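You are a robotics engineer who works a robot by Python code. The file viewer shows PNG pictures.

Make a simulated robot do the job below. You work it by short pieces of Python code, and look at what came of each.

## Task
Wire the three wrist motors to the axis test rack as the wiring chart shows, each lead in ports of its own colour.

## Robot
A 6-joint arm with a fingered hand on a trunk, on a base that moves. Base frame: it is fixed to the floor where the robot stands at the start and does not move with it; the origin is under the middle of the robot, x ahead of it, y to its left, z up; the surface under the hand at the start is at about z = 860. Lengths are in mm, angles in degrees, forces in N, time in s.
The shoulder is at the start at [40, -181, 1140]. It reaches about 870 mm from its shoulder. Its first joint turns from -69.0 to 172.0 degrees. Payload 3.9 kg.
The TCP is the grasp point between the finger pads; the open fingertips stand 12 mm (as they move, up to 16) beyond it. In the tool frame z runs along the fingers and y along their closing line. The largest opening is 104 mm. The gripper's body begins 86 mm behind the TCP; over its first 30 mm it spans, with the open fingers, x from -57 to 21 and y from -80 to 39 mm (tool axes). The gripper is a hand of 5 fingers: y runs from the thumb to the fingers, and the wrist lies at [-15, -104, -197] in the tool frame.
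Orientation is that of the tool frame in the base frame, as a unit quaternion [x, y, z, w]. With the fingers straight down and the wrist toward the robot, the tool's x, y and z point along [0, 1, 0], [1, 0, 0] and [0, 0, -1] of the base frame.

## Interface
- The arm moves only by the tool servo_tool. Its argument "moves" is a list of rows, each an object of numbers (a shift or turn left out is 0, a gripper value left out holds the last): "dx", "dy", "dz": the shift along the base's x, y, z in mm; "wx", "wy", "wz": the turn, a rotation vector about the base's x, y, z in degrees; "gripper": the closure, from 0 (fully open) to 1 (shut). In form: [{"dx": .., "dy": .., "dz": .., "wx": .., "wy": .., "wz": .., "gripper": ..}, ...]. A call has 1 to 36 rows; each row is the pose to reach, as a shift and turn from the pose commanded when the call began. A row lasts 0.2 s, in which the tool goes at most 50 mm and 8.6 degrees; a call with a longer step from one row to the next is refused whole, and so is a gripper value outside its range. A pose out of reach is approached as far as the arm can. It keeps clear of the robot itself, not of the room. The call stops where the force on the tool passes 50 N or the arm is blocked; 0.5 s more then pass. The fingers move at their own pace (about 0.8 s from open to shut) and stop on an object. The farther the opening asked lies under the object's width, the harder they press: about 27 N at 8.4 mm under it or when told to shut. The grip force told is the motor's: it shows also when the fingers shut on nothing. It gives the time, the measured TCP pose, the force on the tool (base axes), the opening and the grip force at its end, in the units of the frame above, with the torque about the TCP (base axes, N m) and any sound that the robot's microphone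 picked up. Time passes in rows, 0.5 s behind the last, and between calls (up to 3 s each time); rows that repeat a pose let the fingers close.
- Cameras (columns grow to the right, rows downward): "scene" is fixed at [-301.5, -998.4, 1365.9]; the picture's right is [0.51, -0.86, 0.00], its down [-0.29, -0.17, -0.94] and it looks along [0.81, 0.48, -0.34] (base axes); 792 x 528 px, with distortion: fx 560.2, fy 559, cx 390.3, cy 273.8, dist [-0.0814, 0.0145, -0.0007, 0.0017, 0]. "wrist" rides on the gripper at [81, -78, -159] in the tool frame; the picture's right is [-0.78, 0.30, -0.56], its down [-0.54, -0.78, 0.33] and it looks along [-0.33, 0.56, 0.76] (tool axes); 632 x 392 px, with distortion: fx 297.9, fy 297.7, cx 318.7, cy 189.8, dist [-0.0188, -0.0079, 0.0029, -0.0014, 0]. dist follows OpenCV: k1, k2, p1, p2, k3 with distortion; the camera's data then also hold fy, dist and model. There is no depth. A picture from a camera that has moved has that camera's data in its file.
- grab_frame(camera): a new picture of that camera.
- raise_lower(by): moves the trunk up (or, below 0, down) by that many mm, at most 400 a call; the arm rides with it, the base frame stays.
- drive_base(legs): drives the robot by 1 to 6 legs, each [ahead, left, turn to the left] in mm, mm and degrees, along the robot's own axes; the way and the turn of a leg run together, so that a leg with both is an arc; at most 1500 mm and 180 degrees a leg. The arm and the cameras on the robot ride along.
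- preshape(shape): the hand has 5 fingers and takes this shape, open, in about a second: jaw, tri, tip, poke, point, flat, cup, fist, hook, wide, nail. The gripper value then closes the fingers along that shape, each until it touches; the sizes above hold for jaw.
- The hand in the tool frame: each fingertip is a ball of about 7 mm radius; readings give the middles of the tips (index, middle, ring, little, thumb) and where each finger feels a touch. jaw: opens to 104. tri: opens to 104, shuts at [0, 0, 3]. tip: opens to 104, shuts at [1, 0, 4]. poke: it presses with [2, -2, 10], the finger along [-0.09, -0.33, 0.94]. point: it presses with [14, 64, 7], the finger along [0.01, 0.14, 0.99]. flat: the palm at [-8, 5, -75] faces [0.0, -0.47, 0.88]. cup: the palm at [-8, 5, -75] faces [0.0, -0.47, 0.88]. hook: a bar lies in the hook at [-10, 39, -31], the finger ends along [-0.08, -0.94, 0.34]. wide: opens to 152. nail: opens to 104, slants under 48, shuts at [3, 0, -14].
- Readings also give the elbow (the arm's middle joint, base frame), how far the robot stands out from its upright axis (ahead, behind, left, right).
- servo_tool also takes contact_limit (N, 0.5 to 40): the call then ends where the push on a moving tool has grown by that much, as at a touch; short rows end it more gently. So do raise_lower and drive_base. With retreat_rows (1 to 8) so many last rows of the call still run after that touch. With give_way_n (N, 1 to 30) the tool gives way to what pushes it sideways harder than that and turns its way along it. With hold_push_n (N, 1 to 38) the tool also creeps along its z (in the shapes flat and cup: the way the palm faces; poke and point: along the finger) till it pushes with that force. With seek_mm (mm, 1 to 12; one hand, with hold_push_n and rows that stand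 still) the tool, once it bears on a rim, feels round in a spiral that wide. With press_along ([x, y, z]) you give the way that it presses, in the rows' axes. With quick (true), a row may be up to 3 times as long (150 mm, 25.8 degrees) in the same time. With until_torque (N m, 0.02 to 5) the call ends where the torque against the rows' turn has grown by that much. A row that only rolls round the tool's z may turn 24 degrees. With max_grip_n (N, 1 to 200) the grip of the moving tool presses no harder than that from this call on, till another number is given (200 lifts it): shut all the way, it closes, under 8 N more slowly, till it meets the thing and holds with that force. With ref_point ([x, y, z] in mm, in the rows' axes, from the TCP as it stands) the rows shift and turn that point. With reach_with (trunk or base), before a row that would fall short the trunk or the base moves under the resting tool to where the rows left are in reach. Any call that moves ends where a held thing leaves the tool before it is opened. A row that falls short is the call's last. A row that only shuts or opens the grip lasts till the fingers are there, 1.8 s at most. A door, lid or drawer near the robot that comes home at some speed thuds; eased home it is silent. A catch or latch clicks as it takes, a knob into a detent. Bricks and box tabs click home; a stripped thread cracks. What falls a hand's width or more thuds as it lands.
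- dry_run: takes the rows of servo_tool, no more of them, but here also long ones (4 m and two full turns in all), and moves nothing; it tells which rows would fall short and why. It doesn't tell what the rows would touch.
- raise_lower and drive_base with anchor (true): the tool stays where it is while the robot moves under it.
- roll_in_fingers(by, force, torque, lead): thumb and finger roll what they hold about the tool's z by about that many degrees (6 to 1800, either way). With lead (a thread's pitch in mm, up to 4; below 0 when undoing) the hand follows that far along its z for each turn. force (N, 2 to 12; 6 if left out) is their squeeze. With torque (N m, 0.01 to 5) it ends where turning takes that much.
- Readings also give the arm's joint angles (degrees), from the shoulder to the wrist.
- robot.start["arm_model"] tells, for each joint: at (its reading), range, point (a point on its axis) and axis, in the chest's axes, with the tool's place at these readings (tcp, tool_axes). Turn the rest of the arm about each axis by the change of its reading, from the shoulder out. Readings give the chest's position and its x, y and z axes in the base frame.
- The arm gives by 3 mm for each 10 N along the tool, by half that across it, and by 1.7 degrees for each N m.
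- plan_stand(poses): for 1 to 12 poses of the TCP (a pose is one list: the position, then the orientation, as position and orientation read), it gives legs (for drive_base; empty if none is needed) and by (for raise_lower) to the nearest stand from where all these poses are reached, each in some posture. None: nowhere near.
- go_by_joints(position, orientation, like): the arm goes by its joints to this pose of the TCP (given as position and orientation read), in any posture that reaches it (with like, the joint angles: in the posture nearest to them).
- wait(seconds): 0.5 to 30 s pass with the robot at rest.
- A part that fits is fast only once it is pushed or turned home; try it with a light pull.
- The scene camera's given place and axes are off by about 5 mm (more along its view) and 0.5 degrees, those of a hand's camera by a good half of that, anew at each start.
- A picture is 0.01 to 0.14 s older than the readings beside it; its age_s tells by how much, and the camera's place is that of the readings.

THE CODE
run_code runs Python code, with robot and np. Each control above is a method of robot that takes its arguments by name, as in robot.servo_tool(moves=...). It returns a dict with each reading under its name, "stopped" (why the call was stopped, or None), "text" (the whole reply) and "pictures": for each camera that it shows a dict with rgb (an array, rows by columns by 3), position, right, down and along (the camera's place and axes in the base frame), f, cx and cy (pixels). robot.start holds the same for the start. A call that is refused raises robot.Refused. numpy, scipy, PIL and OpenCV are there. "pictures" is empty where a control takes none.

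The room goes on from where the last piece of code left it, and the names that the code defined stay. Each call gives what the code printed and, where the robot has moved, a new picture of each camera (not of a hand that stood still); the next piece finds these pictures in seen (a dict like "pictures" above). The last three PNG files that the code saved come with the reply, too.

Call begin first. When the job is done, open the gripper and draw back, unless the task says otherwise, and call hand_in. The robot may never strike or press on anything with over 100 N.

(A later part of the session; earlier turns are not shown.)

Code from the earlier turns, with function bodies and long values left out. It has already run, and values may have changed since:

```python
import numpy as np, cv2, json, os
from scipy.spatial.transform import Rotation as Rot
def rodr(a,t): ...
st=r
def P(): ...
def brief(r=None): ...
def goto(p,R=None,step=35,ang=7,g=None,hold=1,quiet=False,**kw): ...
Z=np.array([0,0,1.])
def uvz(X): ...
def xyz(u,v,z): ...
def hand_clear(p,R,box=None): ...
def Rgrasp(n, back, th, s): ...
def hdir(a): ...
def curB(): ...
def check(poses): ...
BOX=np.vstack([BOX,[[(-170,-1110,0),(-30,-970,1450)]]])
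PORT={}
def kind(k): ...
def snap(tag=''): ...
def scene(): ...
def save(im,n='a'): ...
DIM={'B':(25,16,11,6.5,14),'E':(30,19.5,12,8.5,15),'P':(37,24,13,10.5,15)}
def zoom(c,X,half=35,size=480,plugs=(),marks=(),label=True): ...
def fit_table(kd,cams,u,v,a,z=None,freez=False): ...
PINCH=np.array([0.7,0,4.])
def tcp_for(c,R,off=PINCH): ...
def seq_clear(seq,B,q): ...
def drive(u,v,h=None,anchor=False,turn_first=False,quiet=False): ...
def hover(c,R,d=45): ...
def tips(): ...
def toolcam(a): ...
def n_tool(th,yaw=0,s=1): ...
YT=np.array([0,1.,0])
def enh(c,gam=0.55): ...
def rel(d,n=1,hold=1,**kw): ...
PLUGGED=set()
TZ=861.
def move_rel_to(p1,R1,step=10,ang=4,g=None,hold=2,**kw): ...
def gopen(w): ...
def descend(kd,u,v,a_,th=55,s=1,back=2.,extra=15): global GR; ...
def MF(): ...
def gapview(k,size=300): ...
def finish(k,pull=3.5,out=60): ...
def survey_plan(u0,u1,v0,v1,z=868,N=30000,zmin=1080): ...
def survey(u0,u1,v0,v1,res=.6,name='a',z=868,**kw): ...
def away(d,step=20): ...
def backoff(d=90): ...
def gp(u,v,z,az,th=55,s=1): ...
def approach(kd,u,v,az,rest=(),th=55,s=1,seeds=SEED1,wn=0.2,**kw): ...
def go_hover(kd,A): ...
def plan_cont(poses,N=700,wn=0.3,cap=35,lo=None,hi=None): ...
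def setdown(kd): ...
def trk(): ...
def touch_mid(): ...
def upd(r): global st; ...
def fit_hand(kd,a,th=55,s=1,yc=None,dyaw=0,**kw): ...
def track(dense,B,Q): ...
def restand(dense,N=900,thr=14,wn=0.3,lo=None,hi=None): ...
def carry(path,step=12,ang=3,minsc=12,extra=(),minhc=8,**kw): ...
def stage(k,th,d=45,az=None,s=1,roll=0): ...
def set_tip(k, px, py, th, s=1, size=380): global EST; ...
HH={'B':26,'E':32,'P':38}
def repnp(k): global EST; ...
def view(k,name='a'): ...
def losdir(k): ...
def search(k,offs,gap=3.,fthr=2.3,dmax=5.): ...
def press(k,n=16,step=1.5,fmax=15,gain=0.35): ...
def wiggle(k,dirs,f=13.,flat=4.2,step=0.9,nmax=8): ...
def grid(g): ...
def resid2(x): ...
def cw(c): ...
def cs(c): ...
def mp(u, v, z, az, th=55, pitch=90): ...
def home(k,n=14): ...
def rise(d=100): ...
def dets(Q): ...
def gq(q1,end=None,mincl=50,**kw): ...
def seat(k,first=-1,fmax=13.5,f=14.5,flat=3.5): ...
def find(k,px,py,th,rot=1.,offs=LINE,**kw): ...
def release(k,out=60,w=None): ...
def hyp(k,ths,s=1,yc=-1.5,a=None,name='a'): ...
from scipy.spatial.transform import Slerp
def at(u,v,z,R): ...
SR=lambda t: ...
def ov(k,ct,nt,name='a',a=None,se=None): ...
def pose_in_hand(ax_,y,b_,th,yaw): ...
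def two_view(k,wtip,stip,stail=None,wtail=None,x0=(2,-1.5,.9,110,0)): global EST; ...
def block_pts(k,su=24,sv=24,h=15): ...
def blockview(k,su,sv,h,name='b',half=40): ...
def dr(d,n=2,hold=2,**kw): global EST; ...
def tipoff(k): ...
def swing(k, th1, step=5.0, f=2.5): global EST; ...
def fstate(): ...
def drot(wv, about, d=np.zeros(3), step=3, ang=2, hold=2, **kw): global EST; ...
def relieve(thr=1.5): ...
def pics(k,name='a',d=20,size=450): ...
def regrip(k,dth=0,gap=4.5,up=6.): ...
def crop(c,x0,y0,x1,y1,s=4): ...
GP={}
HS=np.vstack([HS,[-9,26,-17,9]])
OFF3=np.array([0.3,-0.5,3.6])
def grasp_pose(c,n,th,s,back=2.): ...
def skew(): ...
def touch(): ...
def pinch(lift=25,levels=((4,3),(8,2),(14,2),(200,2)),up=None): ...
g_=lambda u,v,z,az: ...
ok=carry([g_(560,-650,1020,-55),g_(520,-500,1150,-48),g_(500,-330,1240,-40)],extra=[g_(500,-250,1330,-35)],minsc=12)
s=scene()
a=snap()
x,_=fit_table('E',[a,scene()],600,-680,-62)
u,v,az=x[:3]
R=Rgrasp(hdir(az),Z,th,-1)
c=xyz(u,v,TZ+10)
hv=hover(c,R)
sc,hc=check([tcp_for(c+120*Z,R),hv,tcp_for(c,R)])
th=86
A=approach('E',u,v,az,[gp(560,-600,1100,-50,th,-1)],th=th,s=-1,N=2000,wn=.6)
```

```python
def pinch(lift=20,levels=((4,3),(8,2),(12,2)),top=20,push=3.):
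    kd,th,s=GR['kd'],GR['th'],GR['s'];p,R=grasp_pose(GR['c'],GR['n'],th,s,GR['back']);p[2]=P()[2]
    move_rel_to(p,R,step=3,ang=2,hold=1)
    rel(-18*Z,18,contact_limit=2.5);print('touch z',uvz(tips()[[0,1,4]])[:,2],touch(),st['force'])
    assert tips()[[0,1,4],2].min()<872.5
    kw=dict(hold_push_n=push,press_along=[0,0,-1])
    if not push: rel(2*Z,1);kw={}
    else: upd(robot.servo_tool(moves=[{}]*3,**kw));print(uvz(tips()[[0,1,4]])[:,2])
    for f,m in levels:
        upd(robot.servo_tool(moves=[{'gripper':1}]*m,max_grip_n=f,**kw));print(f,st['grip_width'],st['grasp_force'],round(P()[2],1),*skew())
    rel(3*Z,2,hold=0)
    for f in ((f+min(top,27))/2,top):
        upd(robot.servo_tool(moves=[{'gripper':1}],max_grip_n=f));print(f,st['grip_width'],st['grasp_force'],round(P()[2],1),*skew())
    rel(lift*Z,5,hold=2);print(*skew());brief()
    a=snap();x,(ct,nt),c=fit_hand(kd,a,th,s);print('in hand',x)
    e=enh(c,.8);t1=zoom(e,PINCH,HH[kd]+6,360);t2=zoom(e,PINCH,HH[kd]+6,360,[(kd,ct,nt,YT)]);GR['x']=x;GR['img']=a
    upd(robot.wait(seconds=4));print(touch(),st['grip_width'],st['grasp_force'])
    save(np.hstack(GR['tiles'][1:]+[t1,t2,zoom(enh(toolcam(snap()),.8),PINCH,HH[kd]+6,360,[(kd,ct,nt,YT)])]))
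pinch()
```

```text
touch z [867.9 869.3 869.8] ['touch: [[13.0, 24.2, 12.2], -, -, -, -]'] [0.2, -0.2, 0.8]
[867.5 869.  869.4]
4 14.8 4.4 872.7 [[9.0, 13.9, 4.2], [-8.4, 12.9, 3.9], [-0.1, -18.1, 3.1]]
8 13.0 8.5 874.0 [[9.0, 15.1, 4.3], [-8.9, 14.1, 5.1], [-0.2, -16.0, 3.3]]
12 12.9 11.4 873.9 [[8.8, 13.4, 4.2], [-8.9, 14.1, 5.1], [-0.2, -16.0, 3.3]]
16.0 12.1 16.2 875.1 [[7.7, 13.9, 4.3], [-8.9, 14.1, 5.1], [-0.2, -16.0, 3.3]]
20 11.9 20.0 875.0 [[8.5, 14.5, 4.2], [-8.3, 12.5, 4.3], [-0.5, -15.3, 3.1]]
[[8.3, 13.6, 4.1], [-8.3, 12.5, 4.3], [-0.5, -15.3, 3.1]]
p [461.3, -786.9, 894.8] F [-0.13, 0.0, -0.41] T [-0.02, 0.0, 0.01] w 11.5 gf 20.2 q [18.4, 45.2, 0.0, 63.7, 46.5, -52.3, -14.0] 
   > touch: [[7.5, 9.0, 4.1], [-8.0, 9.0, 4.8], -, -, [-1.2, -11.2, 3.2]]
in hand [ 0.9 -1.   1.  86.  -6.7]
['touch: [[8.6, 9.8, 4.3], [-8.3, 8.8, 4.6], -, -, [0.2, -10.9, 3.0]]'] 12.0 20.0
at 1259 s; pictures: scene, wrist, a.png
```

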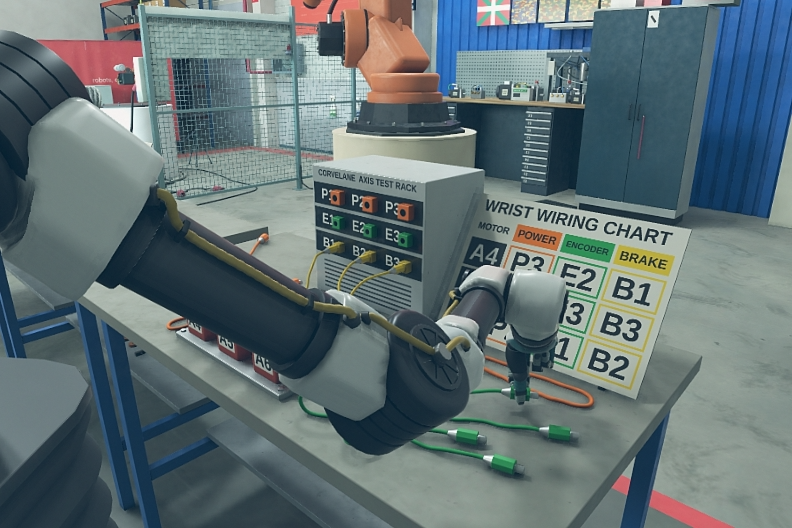

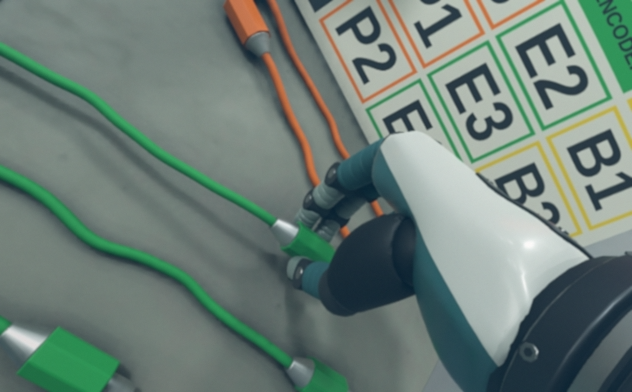

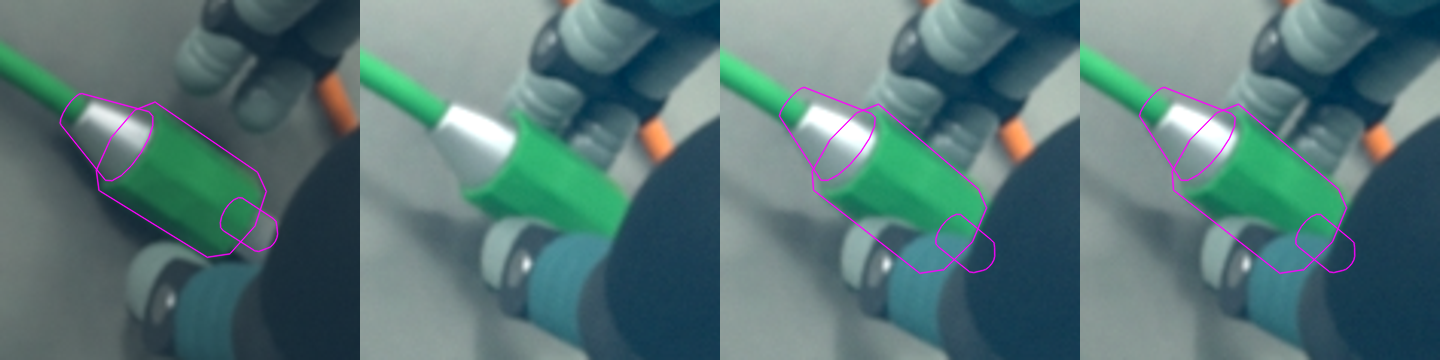

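```python
g_=lambda u,v,z,az:gp(u,v,z,az,86,-1)
def held(): return zoom(enh(toolcam(snap()),.8),PINCH,38,400)
ok=carry([g_(580,-640,1000,-55),g_(530,-500,1120,-50)],extra=[g_(500,-330,1240,-45)],minsc=12);print(ok,MF(),touch(),*skew())
save(held())
```

```text
restand [-200.  -656.7   45.1  195. ] covers 7 / 7 score 25.5
anchor score 26.5 1 ((2,), (0, 1), (3,)) [ 47.3  24.3   0.   73.8  17.2 -85.   -3.3]
base [-202.1 -652.8   45.1  195.9] drift [ 0.9  2.1 -0.9] q [47.0, 24.3, 0.0, 75.4, 17.1, -86.4, -3.0] w 11.9
p [423.1, -593.9, 1123.5] F [0.18, 0.1, -0.68] T [0.02, 0.04, 0.02] w 11.6 gf 20.0 q [50.2, 21.0, 0.0, 75.9, 14.2, -89.3, -3.2] 
   > touch: [[7.2, 8.9, 3.0], [-7.2, 9.1, 4.8], -, -, [-1.4, -10.3, 2.9]]
True [ 0.2  0.1 -0.7] ['touch: [[7.2, 8.9, 3.0], [-7.2, 9.1, 4.8], -, -, [-1.4, -10.3, 2.9]]'] [[8.2, 13.0, 4.3], [-6.4, 12.7, 5.5], [-0.5, -15.3, 3.1]]
at 1273 s; pictures: scene, wrist, a.png
```

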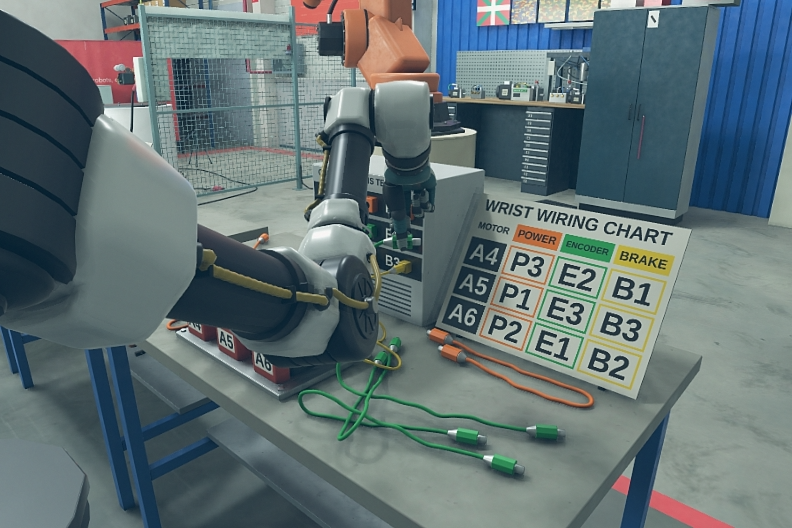

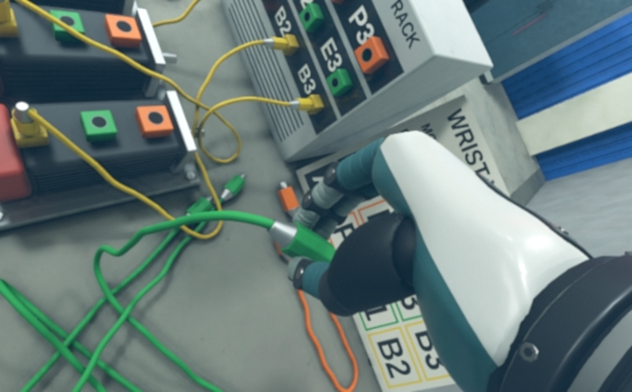

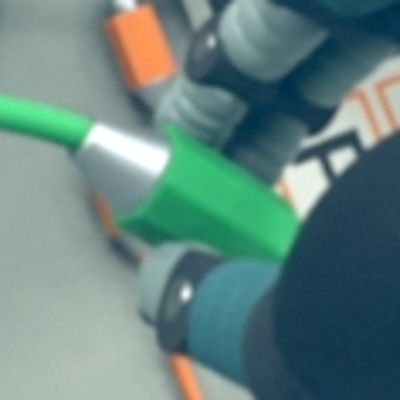

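```python
ok=carry([g_(500,-330,1240,-45),g_(490,-290,1330,-42)],extra=[g_(490,-260,1480,-40)],minsc=12,wn=.5);print(ok,MF(),touch())
s=scene();save(zoom(enh(s,.8),xyz(480,-500,1030),290,900))
```

```text
restand [-181.8 -611.8   54.   195. ] covers 6 / 8 score 14.6
anchor score 14.2 1 ((0, 1), (2,), (3,)) [  61.    20.4    0.    76.    10.  -100.8   -1.1]
base [-175.8 -613.3   53.8  196.1] drift [-0.1 -0.   0.1] q [60.6, 19.5, 0.0, 78.1, 9.1, -102.2, -0.8] w 10.8
p [425.9, -381.4, 1334.8] F [-0.02, 0.19, -0.47] T [-0.01, -0.02, 0.0] w 11.2 gf 20.3 q [82.7, 10.3, 0.0, 55.5, 0.5, -100.6, -5.0] 
   > touch: [[9.0, 8.9, 3.1], [-9.5, 9.2, 3.9], -, -, [-0.6, -11.3, 3.2]]
restand [-167.2 -611.1   51.   195. ] covers 2 / 4 score 17.1
anchor score 15.3 1 ((2,), (0, 1), (3,)) [ 82.9   7.2   0.   54.3   0.2 -99.7  -4.9]
base [-164.1 -614.    51.3  194.9] drift [-5.3  0.9 -0.6] q [81.9, 6.6, 0.0, 57.4, -0.5, -101.8, -4.6] w 11.3
True [-1.   0.4 -0.1] ['touch: [[8.9, 9.4, 2.9], [-8.7, 7.7, 3.1], -, -, [0.3, -10.5, 2.0]]']
at 1291 s; pictures: scene, wrist, a.png
```

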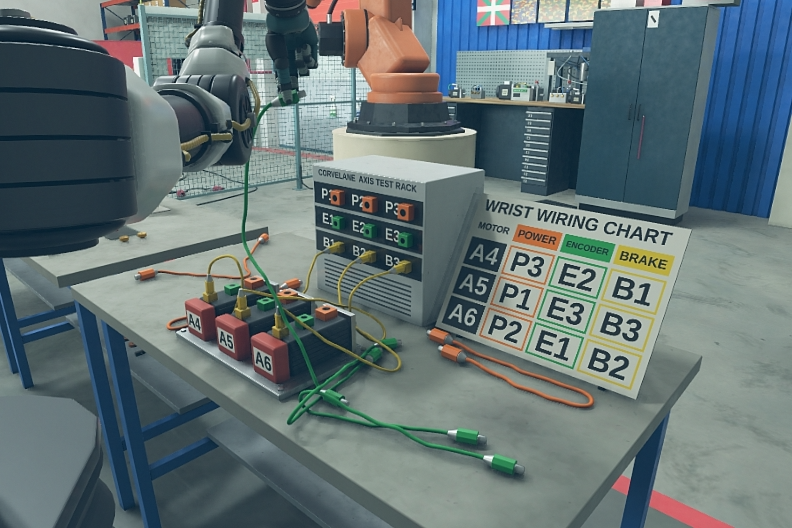

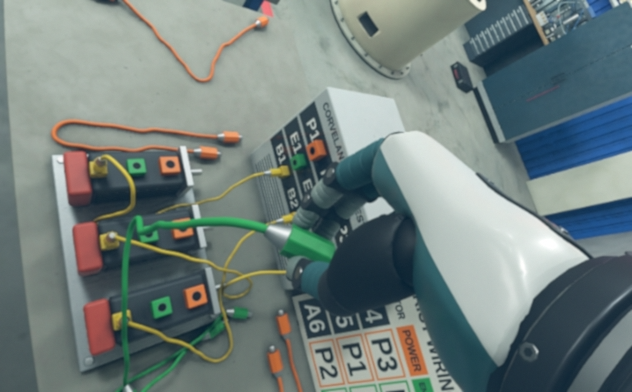

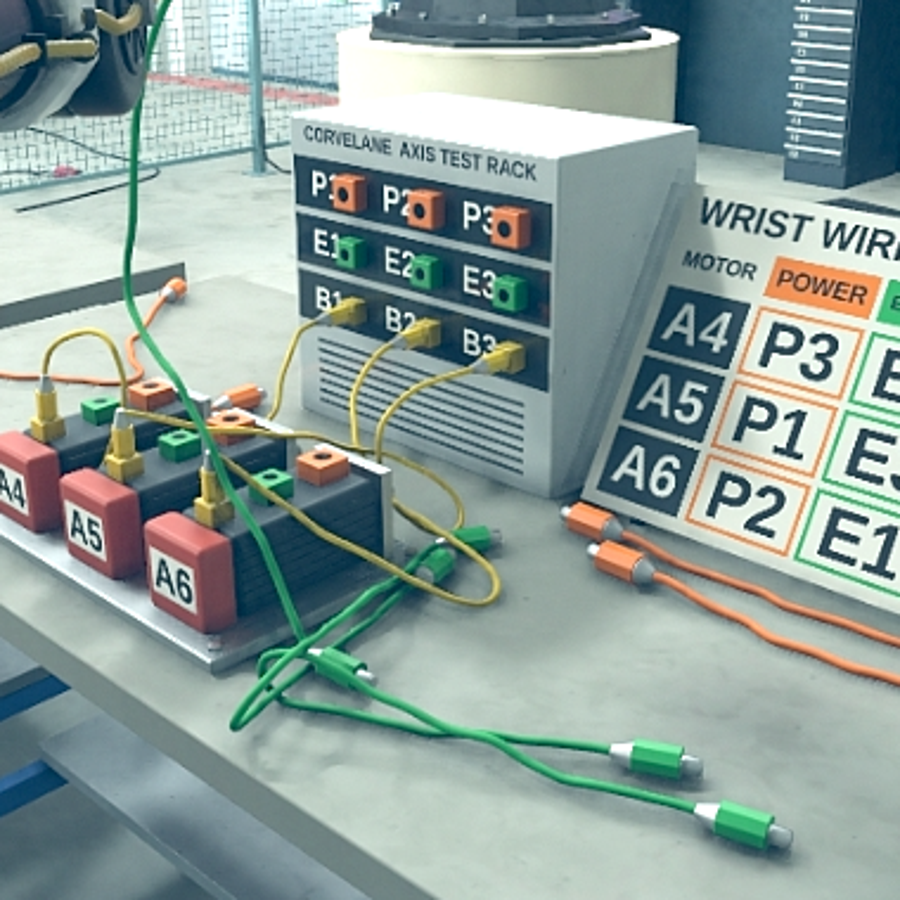

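```python
ok=carry([g_(500,-320,1430,-42)],extra=[g_(500,-330,1500,-42)],minsc=10,wn=.5);print(ok,MF(),touch())
s=scene();save(zoom(enh(s,.8),xyz(480,-450,960),200,800))
```

```text
restand [-124.9 -654.9   46.8  195. ] covers 3 / 5 score 17.2
anchor score 14.6 1 ((2,), (0, 1), (3,)) [ 84.6  -4.3   0.   49.8  -5.2 -97.   -0.7]
base [-124.1 -655.5   46.9  195.2] drift [ 4.   0.7 -2. ] q [84.5, -4.8, 0.0, 50.3, -6.1, -97.5, -0.5] w 11.3
p [425.3, -411.8, 1435.0] F [-0.14, 0.09, -0.84] T [-0.04, -0.06, 0.0] w 11.3 gf 20.1 q [102.3, -1.6, 0.0, 32.9, -3.1, -97.7, -2.6] 
   > touch: [[9.2, 9.4, 2.7], [-8.3, 8.9, 4.0], -, -, [-1.0, -11.4, 2.8]]
restand [ -94.3 -705.5   55.8  195. ] covers 1 / 2 score 16.1
anchor score 10.0 3 ((3,), (0, 1), (2,)) [  98.7    2.     0.    40.3   -6.8 -102.     0.6]
base [ -90.  -708.2   55.7  195.5] drift [0.6 0.1 0.8] q [98.5, 1.4, 0.0, 41.8, -7.0, -103.3, 0.7] w 10.9
True [-0.5  0.2 -0.2] ['touch: [[8.2, 7.8, 3.9], [-8.8, 9.6, 4.2], -, -, [-2.0, -11.2, 2.9]]']
at 1312 s; pictures: scene, wrist, a.png
```

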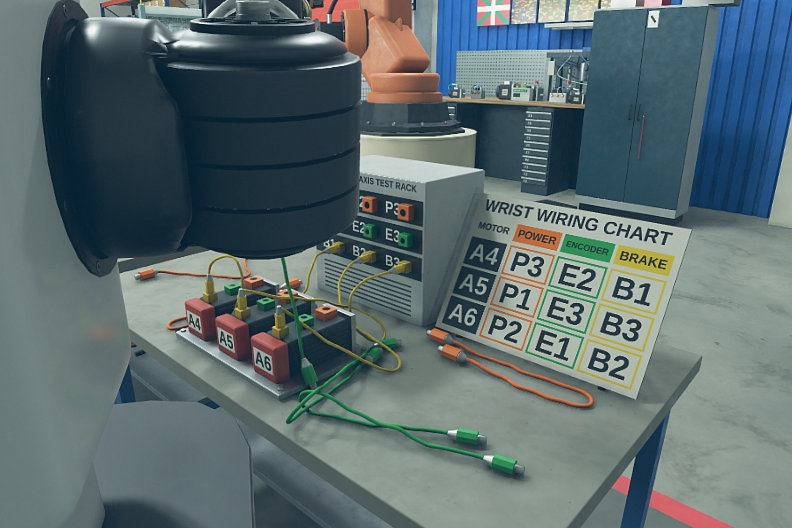

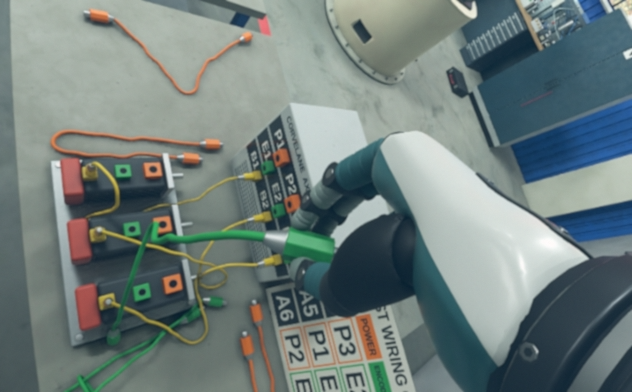

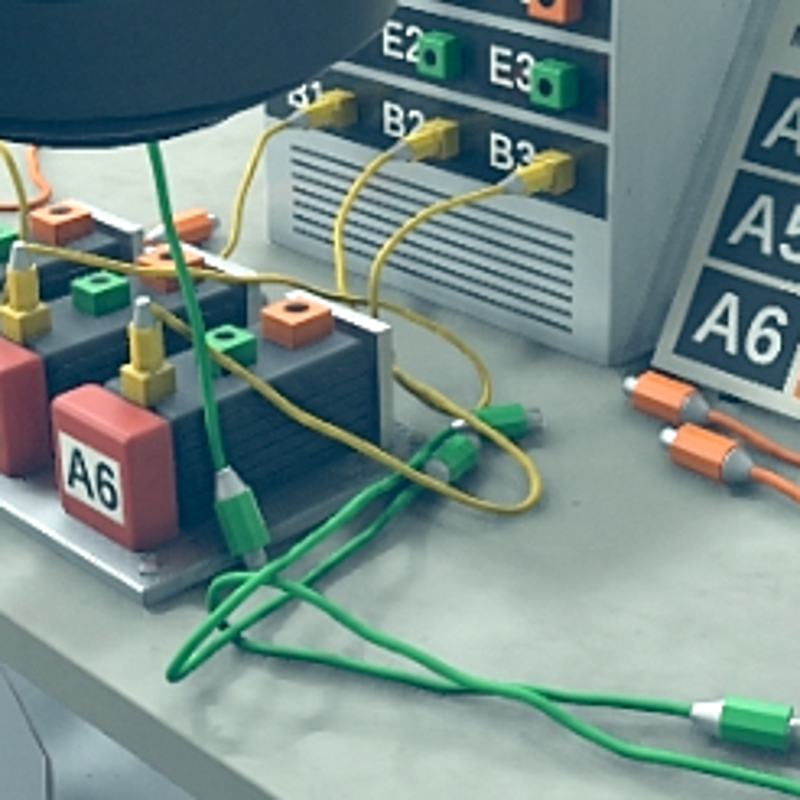

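```python
def gq2(u,v,z,az,pitch,th,s):
    a_=np.radians(pitch);n=hdir(az)*np.cos(a_)-Z*np.sin(a_);b=hdir(az)*np.sin(a_)+Z*np.cos(a_)
    return tcp_for(xyz(u,v,z),Rgrasp(n,b,th,s))
h_=lambda u,v,z,az,pt:gq2(u,v,z,az,pt,86,-1)
ok=carry([h_(505,-345,1500,-42,-25),h_(510,-350,1590,-42,-55)],extra=[h_(510,-250,1600,-40,-55)],minsc=10,wn=.5,lo=[-200,-720,-40,-60]);print(ok,MF(),touch())
a=snap();save(held())
```

```text
restand [-200.  -629.6   66.2  195. ] covers 8 / 11 score 14.9
anchor score 8.7 3 ((3,), (0, 1), (2,)) [ 101.4   25.4    0.    38.5   -2.2 -101.6  -11.2]
base [-203.7 -626.7   66.2  195. ] drift [ 2.5 -0.5 -2. ] q [101.1, 25.3, 0.0, 40.3, -2.1, -103.1, -11.4] w 10.3
p [430.9, -439.8, 1593.9] F [-0.2, 0.19, -0.65] T [-0.02, -0.02, 0.01] w 10.7 gf 20.1 q [113.2, 12.0, 0.0, 20.5, -52.0, -82.0, -35.1] 
   > touch: [[8.0, 8.4, 4.8], [-5.5, 8.7, 4.3], -, -, [0.9, -10.9, 4.3]]
restand [-200.  -441.6  100.   106.8] covers 3 / 3 score 29.7
anchor score 15.8 1 ((2,), (0, 1), (3,)) [142.6  42.2   0.   49.1 -72.3 -85.4 -81.5]
base [-196.8 -436.2  100.1  108.3] drift [-1.1 -1.2 -0.2] q [141.5, 41.1, 0.0, 52.0, -72.4, -86.6, -82.9] w 9.0
True [ 0.1  0.2 -0.6] ['touch: [[4.2, 6.4, 5.9], [-7.3, 9.6, 8.2], -, -, [-0.2, -7.8, 1.5]]']
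at 1346 s; pictures: scene, wrist, a.png
```

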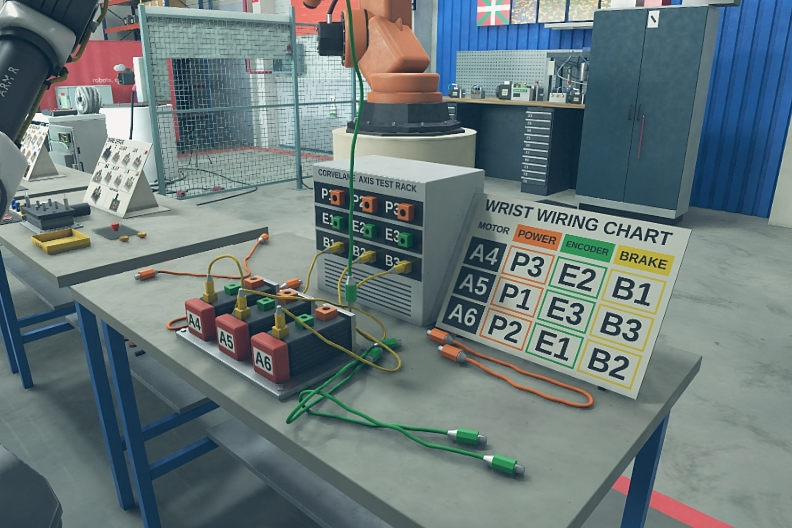

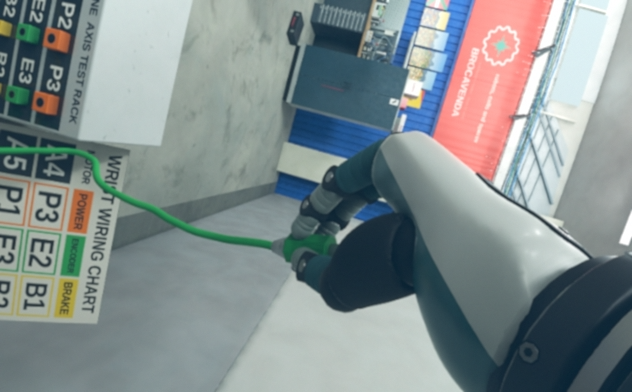

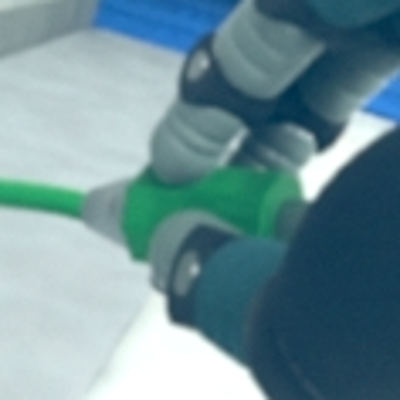

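```python
upd(robot.servo_tool(moves=[{'gripper':1}],max_grip_n=13));print(touch(),st['grip_width'],*skew())
b=curB();q=np.array(st['joint angles'],float);B1=b.copy();B1[1]+=520;B1[3]+=70
c=seq_clear([('T',B1[3]),('D',B1[:2])],b,q);print(c);assert c>50
upd(robot.raise_lower(by=70));print(uvz(P()),touch(),st['grip_width'])
drive(B1[0],B1[1],quiet=True);print(uvz(P()),touch(),st['grip_width'],st['stopped'])
save(held())
```

```text
['touch: [-, [-7.9, 8.4, 7.1], -, -, [-3.8, -10.0, 3.0]]'] 9.6 [[7.9, 6.6, 2.3], [-10.2, 10.1, 4.1], [-2.7, -11.6, 2.2]]
415.0836369755771
[ 507.3 -346.7 1661.3] ['touch: [[4.8, 7.1, 8.0], [-8.4, 7.7, 6.0], -, -, [-2.1, -10.2, 3.2]]'] 11.7
[ 508.7  177.9 1662.8] ['touch: [[4.0, 5.4, 6.3], [-6.7, 8.4, 5.7], -, -, [-2.2, -10.0, 2.9]]'] 9.3 None
at 1353 s; pictures: scene, wrist, a.png
```

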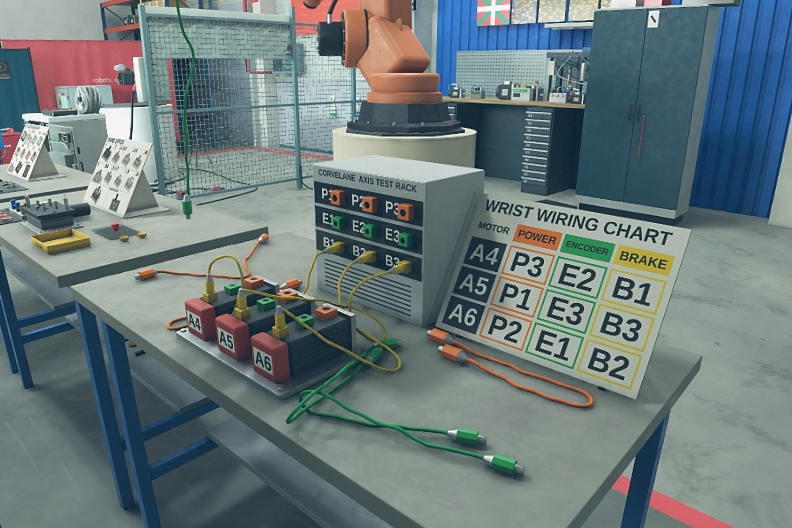

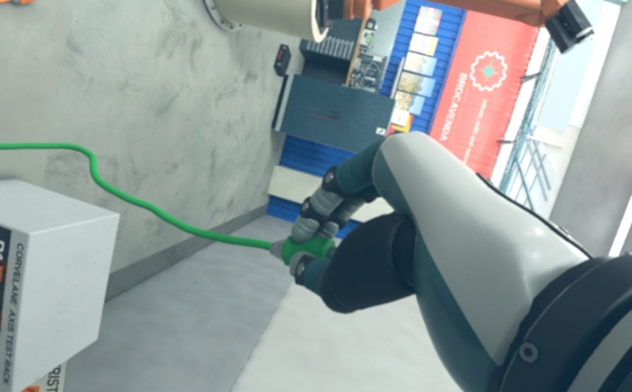

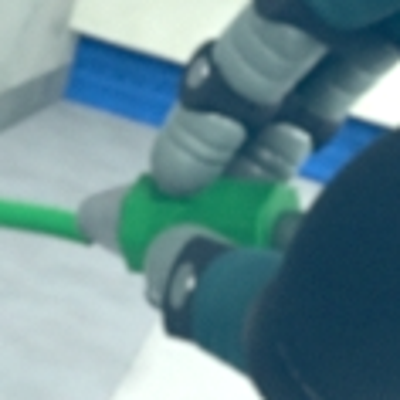

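```python
ok=carry([h_(460,230,1560,-42,-55),h_(455,225,1475,-42,-55),h_(470,110,1400,-38,-50),h_(500,40,1300,-30,-40)],extra=[h_(620,40,1150,-15,-20)],minsc=8,wn=.5);print(ok,MF(),touch())
s=scene();save(zoom(enh(s,.8),xyz(560,100,1030),300,900))
```

```text
restand [-152.   -10.7   52.8  195. ] covers 8 / 20 score 14.1
anchor score 17.1 1 ((3,), (0, 1), (2,)) [121.1   2.1   0.   19.1 -46.1 -86.8 -40.4]
base [-153.8   -6.1   53.   191.7] drift [ 0.6 -3.6 -1.7] q [120.4, 1.9, 0.0, 22.7, -46.3, -89.0, -42.2] w 10.5
restand [-200.  -216.3   56.2  195. ] covers 10 / 10 score 22.0
anchor score 11.5 1 ((0, 1), (2,), (3,)) [ 86.5  -3.2   0.   40.9 -48.1 -82.8 -25.8]
base [-194.1 -215.5   56.3  192.4] drift [2.5 0.3 0.7] q [86.3, -3.5, 0.0, 43.0, -48.7, -84.2, -27.3] w 8.5
p [495.6, -56.7, 1303.7] F [0.05, 0.2, -0.42] T [0.0, -0.04, 0.01] w 7.8 gf 9.4 q [62.2, 11.4, 0.0, 82.3, -20.4, -95.0, -38.0] 
   > touch: [[2.9, 5.1, 6.0], [-7.9, 8.9, 4.7], -, -, [-1.3, -10.2, 3.4]]
True [ 0.   0.2 -0.4] ['touch: [[2.9, 5.1, 6.0], [-7.9, 8.9, 4.7], -, -, [-1.3, -10.2, 3.4]]']
at 1385 s; pictures: scene, wrist, a.png
```

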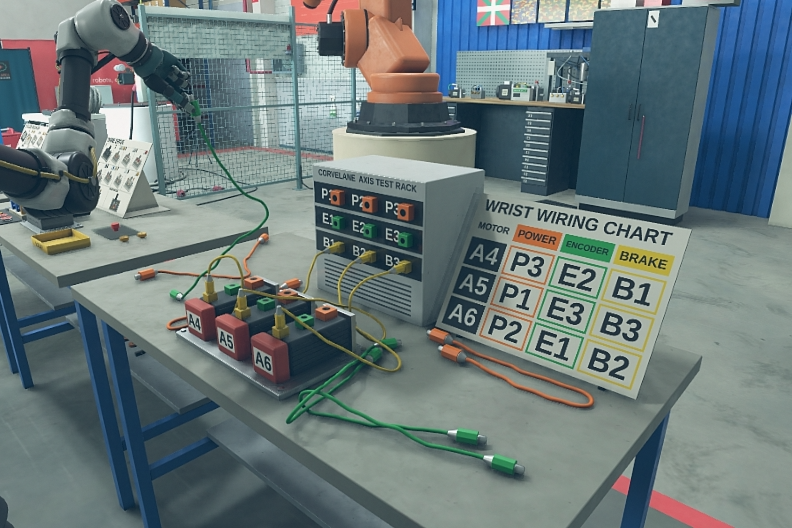

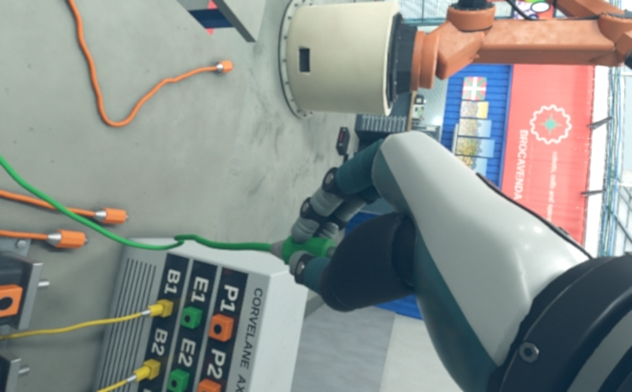

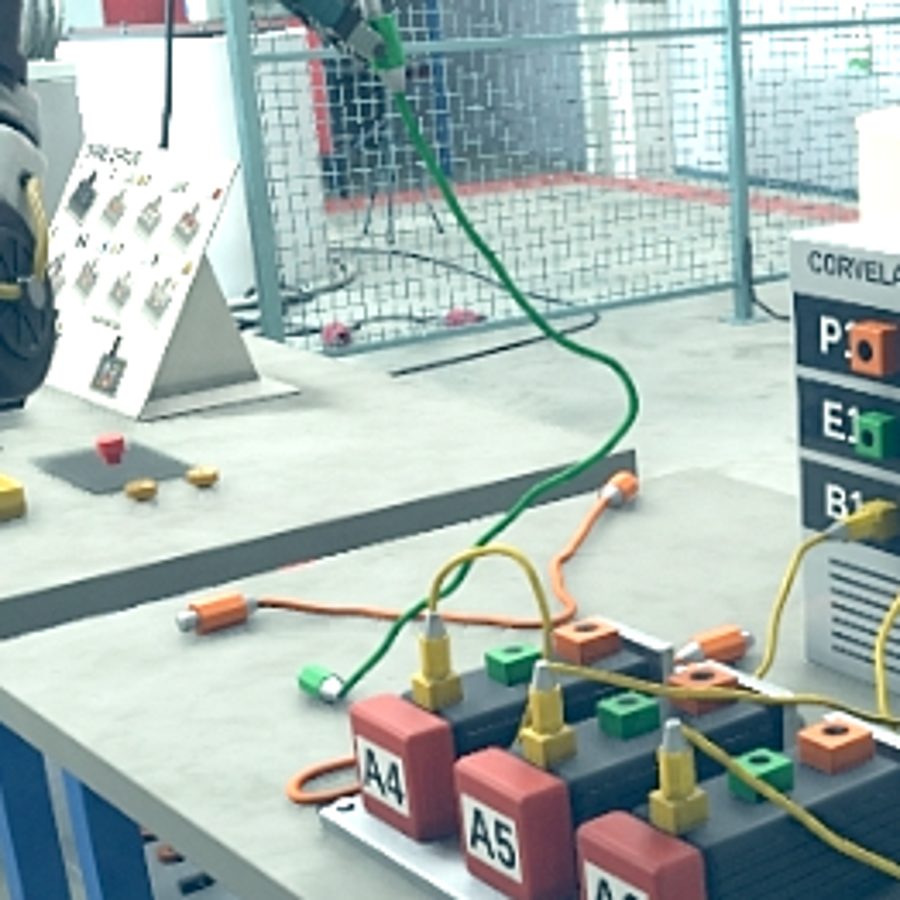

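```python
ok=carry([h_(600,90,1180,-20,-25),h_(720,120,1020,-12,-5),h_(770,125,915,-10,12)],extra=[h_(770,125,875,-10,15)],minsc=8,wn=.5);print(ok,MF(),touch())
s=scene();save(np.hstack([zoom(enh(s,.8),xyz(640,100,950),220,600),cv2.resize(held(),(600,600))]))
```

```text
restand [-69.4  50.9  45.7 190.3] covers 8 / 13 score 16.6
anchor score 9.3 1 ((2,), (0, 1), (3,)) [ 23.   60.5   0.  127.7  41.7 -93.6  -5.8]
base [-73.   49.   45.9 192.7] drift [-3.  -2.2 -0.5] q [25.7, 55.3, 0.0, 128.2, 38.2, -98.4, -8.4] w 7.5
p [732.1, -20.7, 1022.1] F [-0.5, 0.2, -1.1] T [0.0, 0.02, -0.01] w 0.0 gf 4.9 q [57.1, 33.6, 0.0, 41.8, 44.6, -75.6, -60.7] STOP:stopped in row 25: the held thing left the tool; the commanded pose is now the measured one
   > stopped in row 25: the held thing left the tool; the commanded pose is now the measured one
False [-0.5  0.1 -1.1] []
at 1403 s; pictures: scene, wrist, a.png
```

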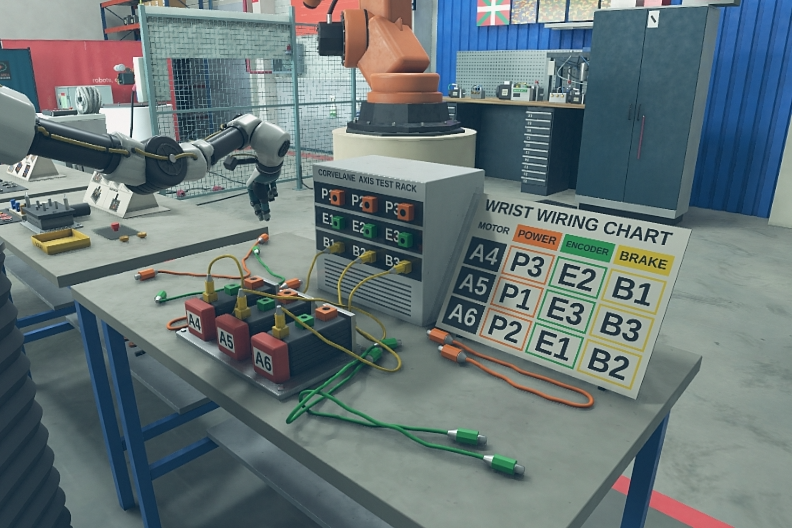

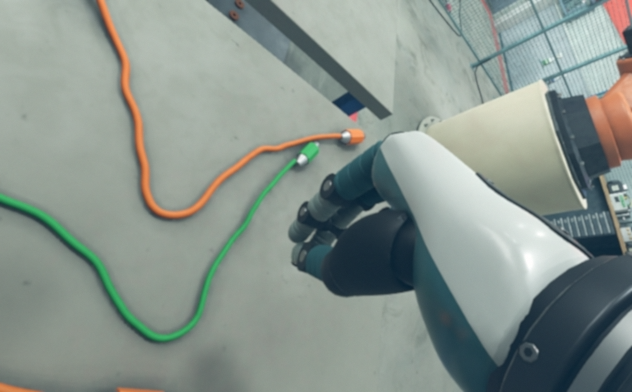

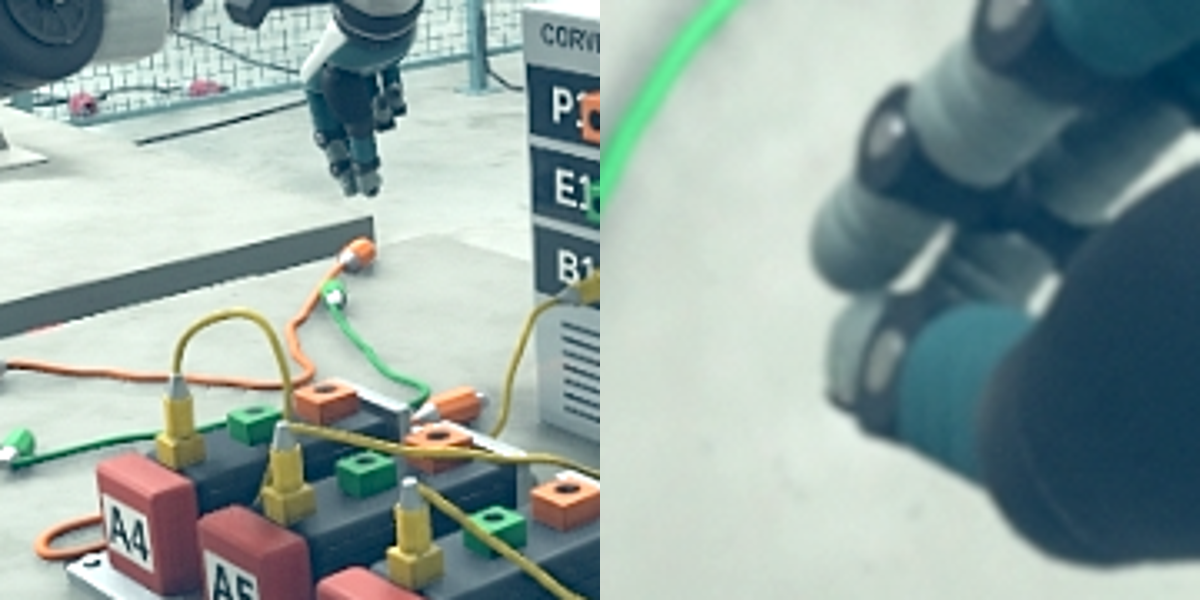

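```python
BOX0=BOX.copy()
def plugbox(k):
    L,W,_,_,cn=DIM[kind(k)];c=uvz(PORT[k]);h=W/2+1
    if k[0]=='A': return [[c[0]-h,c[1]-h,c[2]],[c[0]+h,c[1]+h,c[2]+L+cn]]
    return [[c[0]-L-cn,c[1]-h,c[2]-h],[c[0],c[1]+h,c[2]+h]]
def setbox(extra=()):
    global BOX
    BOX=np.array(list(BOX0)+[plugbox(j) for j in PLUGGED]+list(extra))
ARCH=[[[418,-150,990],[465,-85,1038]]]
setbox(ARCH);print(PLUGGED)
upd(robot.servo_tool(moves=[{'gripper':gopen(46)}]*2,max_grip_n=200));upd(robot.preshape(shape='tip'));upd(robot.servo_tool(moves=[{'gripper':gopen(46)}]*2))
HS_TRI=HS.copy();HS_TIP=HS[:-1].copy();HS=HS_TIP
for k in('A5E','A4E','A6E','A5P','A4P','A6P'):
    for th in(40,52):
        print(k,th,' '.join('%d:%d'%(az,hand_clear(*stage(k,th,-16,az))[0]) for az in range(60,301,15)))
rise(100);a=survey(380,900,0,380,res=.7);SV=a
```

```text
{'B2', 'B1', 'A6B', 'B3', 'A4B', 'A5B'}
A5E 40 60:-21 75:-15 90:-9 105:-3 120:-9 135:-15 150:-9 165:-1 180:11 195:8 210:1 225:1 240:0 255:0 270:5 285:13 300:21
A5E 52 60:-19 75:-24 90:-23 105:-12 120:-16 135:-24 150:-12 165:0 180:11 195:4 210:-6 225:-6 240:-1 255:0 270:7 285:15 300:18
A4E 40 60:5 75:4 90:-3 105:-11 120:-11 135:-19 150:-22 165:-29 180:-31 195:-21 210:-15 225:-15 240:-17 255:-23 270:-28 285:-23 300:-21
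A4E 52 60:12 75:7 90:0 105:-7 120:-8 135:-14 150:-16 165:-22 180:-27 195:-22 210:-21 225:-18 240:-20 255:-25 270:-25 285:-23 300:-16
A6E 40 60:1 75:-11 90:3 105:0 120:0 135:3 150:7 165:15 180:19 195:8 210:1 225:1 240:0 255:0 270:5 285:13 300:21
A6E 52 60:3 75:-46 90:4 105:0 120:-2 135:-3 150:0 165:9 180:11 195:4 210:-6 225:-6 240:-1 255:0 270:7 285:15 300:18
A5P 40 60:26 75:12 90:0 105:-1 120:12 135:10 150:6 165:0 180:16 195:25 210:24 225:24 240:24 255:24 270:24 285:21 300:4
A5P 52 60:24 75:12 90:-5 105:-19 120:-2 135:-8 150:-4 165:-4 180:15 195:20 210:19 225:20 240:20 255:20 270:20 285:10 300:-14
A4P 40 60:26 75:25 90:21 105:8 120:-7 135:-17 150:-14 165:-8 180:-5 195:-3 210:-10 225:-8 240:-5 255:5 270:18 285:20 300:3
A4P 52 60:24 75:22 90:22 105:12 120:0 135:-17 150:-23 165:-19 180:-19 195:-10 210:-21 225:-21 240:-14 255:6 270:18 285:9 300:-16
A6P 40 60:26 75:4 90:-7 105:10 120:25 135:25 150:25 165:26 180:26 195:24 210:24 225:24 240:24 255:24 270:24 285:25 300:9
A6P 52 60:23 75:1 90:-41 105:1 120:22 135:18 150:18 165:23 180:22 195:20 210:19 225:20 240:20 255:20 270:21 285:22 300:8
path score 15.4 endq [ 65.6  35.2   0.   44.   42.  -85.4 -57.4] hand clear [59. 21.]
survey [ -99.6 -268.5   41.3  193.2   54.8    3.5    0.    70.8    3.4  -97.2   65. ] [ 550.6   -3.8 1127.8] 1.0
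repose clear 95 ['J', 'D', 'H']
  q err 0.3
p [540.5, -110.2, 1128.3] F [-0.12, 0.25, -0.17] T [0.0, 0.0, 0.0] w 45.9 gf 0.0 q [55.5, 2.5, 0.0, 70.0, 2.1, -97.3, 65.3] 
base [-100.6 -274.9   41.4  191.8]
at 1420 s; pictures: scene, wrist, a.png
```

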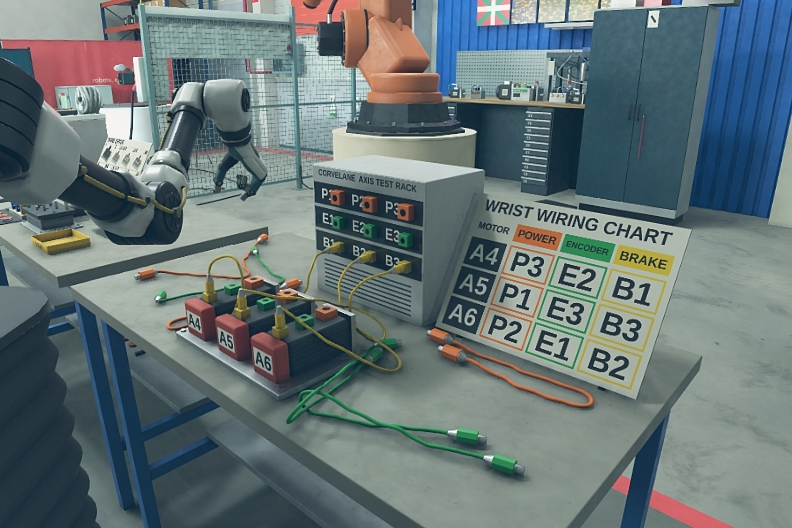

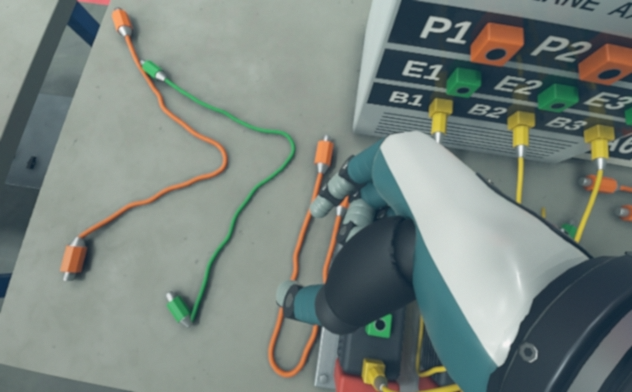

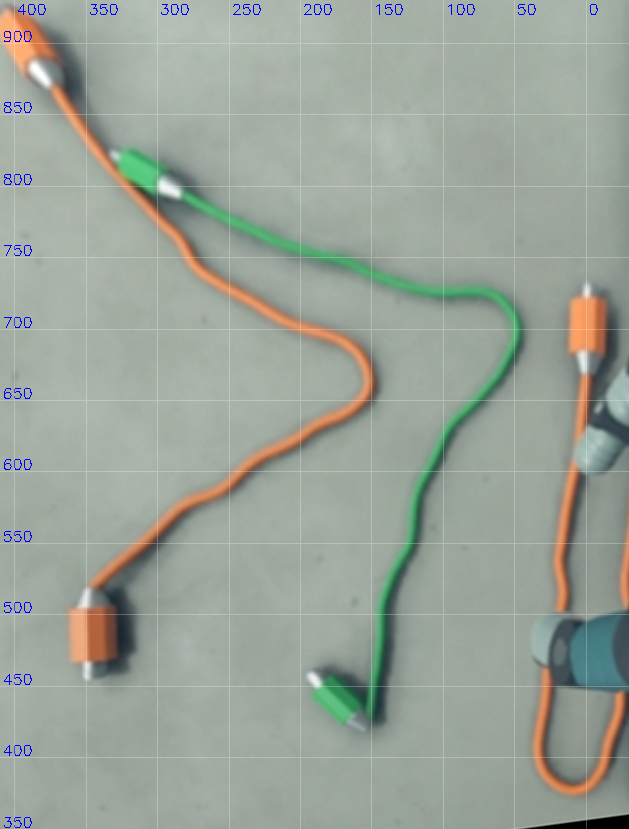

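```python
SHAPE='tip'
def grasp_pose(c,n,th,s,back=2.):
    if SHAPE=='tri': return tcp_for(c-back*n,Rgrasp(n,Z,th,s),OFF3)
    R=rodr(n,np.radians(2.0*s))@Rgrasp(n,Z,th,s);return tcp_for(c-back*n,R,np.array([0.8,-0.7,3.5]))
def skew():
    t=np.array(st['fingertips'])
    if SHAPE=='tri': return np.round(t[[0,1,4]],1).tolist(),
    return np.round(t[0]-t[4],1),np.round((t[0]+t[4])/2,1)
x,_=fit_table('E',[SV],441,175,45);print(x);u,v,az=x[:3]
x,_=fit_table('E',[SV],812,312,65);print(x);GP['g3']=x[:3]
k='A5E'
R0=gp(0,0,0,az,52)[1];R1=mp(0,0,0,180,52)[1];sl=Slerp([0,1],Rot.from_matrix([R0,R1]))
for t in (0,.25,.5,.75,1):
    R=sl(t).as_matrix();print(t,uvz(R@n_tool(52)),uvz(R[:,2]))
A=approach('E',u,v,az,[at(450,130,1000,SR(.3)),at(460,30,1120,SR(.7))],th=52,N=2000);print(A[0],A[2])
go_hover('E',A);descend('E',u,v,az,th=52,back=2,extra=9)
```

```text
[440.7 170.8  49.4 871.2]
[806.  303.3  53.2 871.2]
0 [0.7 0.8 0. ] [ 0.4  0.5 -0.8]
0.25 [ 0.3  0.9 -0.3] [ 0.4  0.3 -0.9]
0.5 [ 0.   0.8 -0.6] [ 0.5  0.1 -0.9]
0.75 [-0.1  0.4 -0.9] [ 0.6 -0.  -0.8]
1 [-0.  0. -1.] [ 0.8 -0.  -0.6]
hand clear [11. 12.]
stand [-187.9  471.9    4.4  134.4] score 42.0 q0 [ 25.5  25.    0.  100.1  18.8 -73.   61.9] q1 [ 40.   51.9   0.   77.7  83.1 -63.6 -64.3]
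[-187.9  471.9    4.4  134.4] 41.973711390834595
repose clear 97 ['J', 'H', 'D', 'T', 'J']
  q err 0.6
  q err 0.4
p [465.7, 78.6, 1023.3] F [0.04, 0.02, 0.32] T [-0.01, -0.02, 0.0] w 45.9 gf 0.1 q [26.2, 23.2, 0.0, 100.1, 16.8, -74.2, 61.3] 
base [-189.1  463.7    4.5  135.2]
path score 41.7 endq [ 15.3  20.    0.   94.3  13.9 -57.6  60.8] hand clear [51. 12.]
plug [441.9 175.3  46.3 871.2]
plug [441.2 174.7  46.3 871.2]
at 1440 s; pictures: scene, wrist, a.png
```

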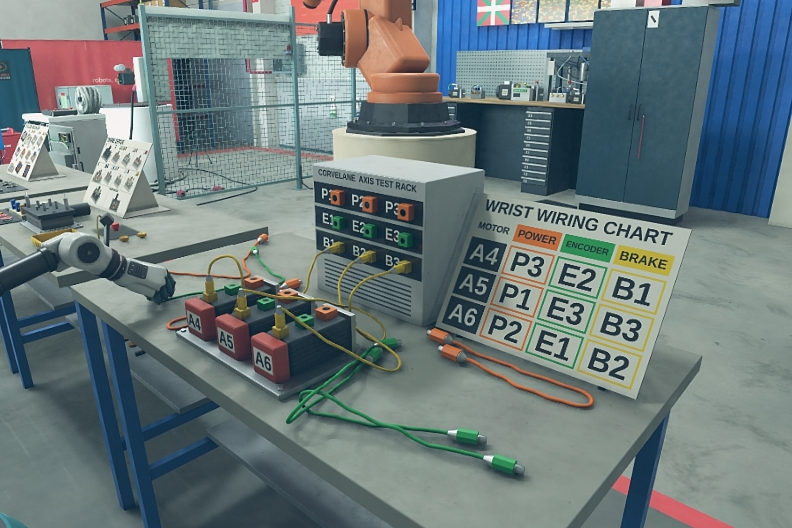

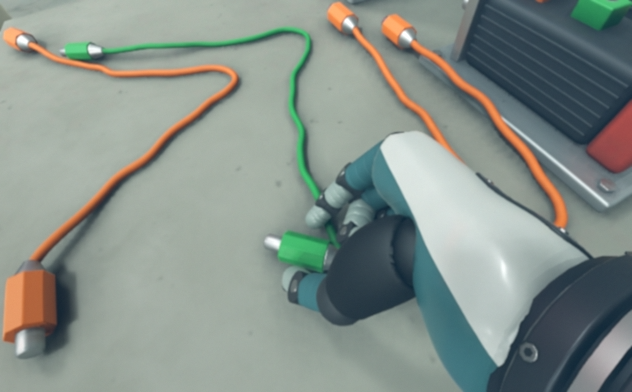

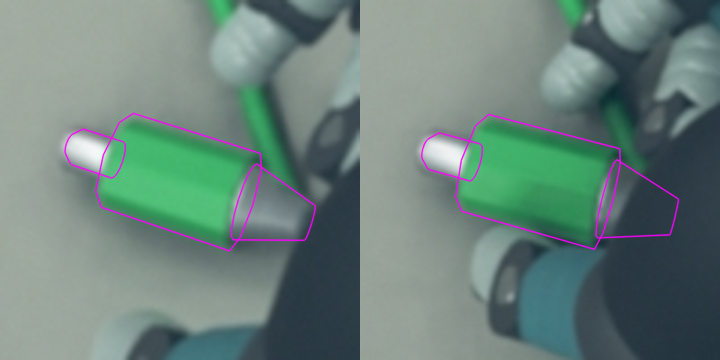

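```python
pinch(top=24,push=0)
```

```text
touch z [868.6 904.2 871.8] ['touch: [[-4.5, 21.7, 11.4], -, -, -, -]'] [-0.6, -0.2, 1.3]
4 12.0 3.6 873.6 [-0.8 28.4  1. ] [-0.1 -0.9  3.4]
8 11.6 7.5 873.5 [-0.5 29.1  2. ] [ 0.  -0.5  3.9]
12 11.2 12.2 873.5 [-0.1 29.3  0.3] [ 0.6 -0.5  3.6]
18.0 11.0 17.9 877.9 [ 3.6 28.2  1.1] [-0.7 -0.9  3.6]
24 10.0 24.3 877.8 [-1.  27.1  1.1] [ 0.9 -0.6  3.6]
[-1.8 27.1  1.5] [ 1.3 -0.6  3.4]
p [464.2, 82.7, 897.6] F [0.02, -0.08, -0.23] T [-0.04, 0.03, -0.02] w 9.9 gf 23.9 q [19.2, 17.8, 0.0, 87.5, 11.3, -57.0, 62.1] 
   > touch: [[1.0, 9.8, 4.2], -, -, -, [1.9, -10.1, 3.3]]
in hand [ 2.8 -1.7  1.  51.9  0.9]
['touch: [[-1.3, 9.3, 4.1], -, -, -, [-3.3, -10.0, 2.5]]'] 9.5 23.5
at 1455 s; pictures: scene, wrist, a.png
```

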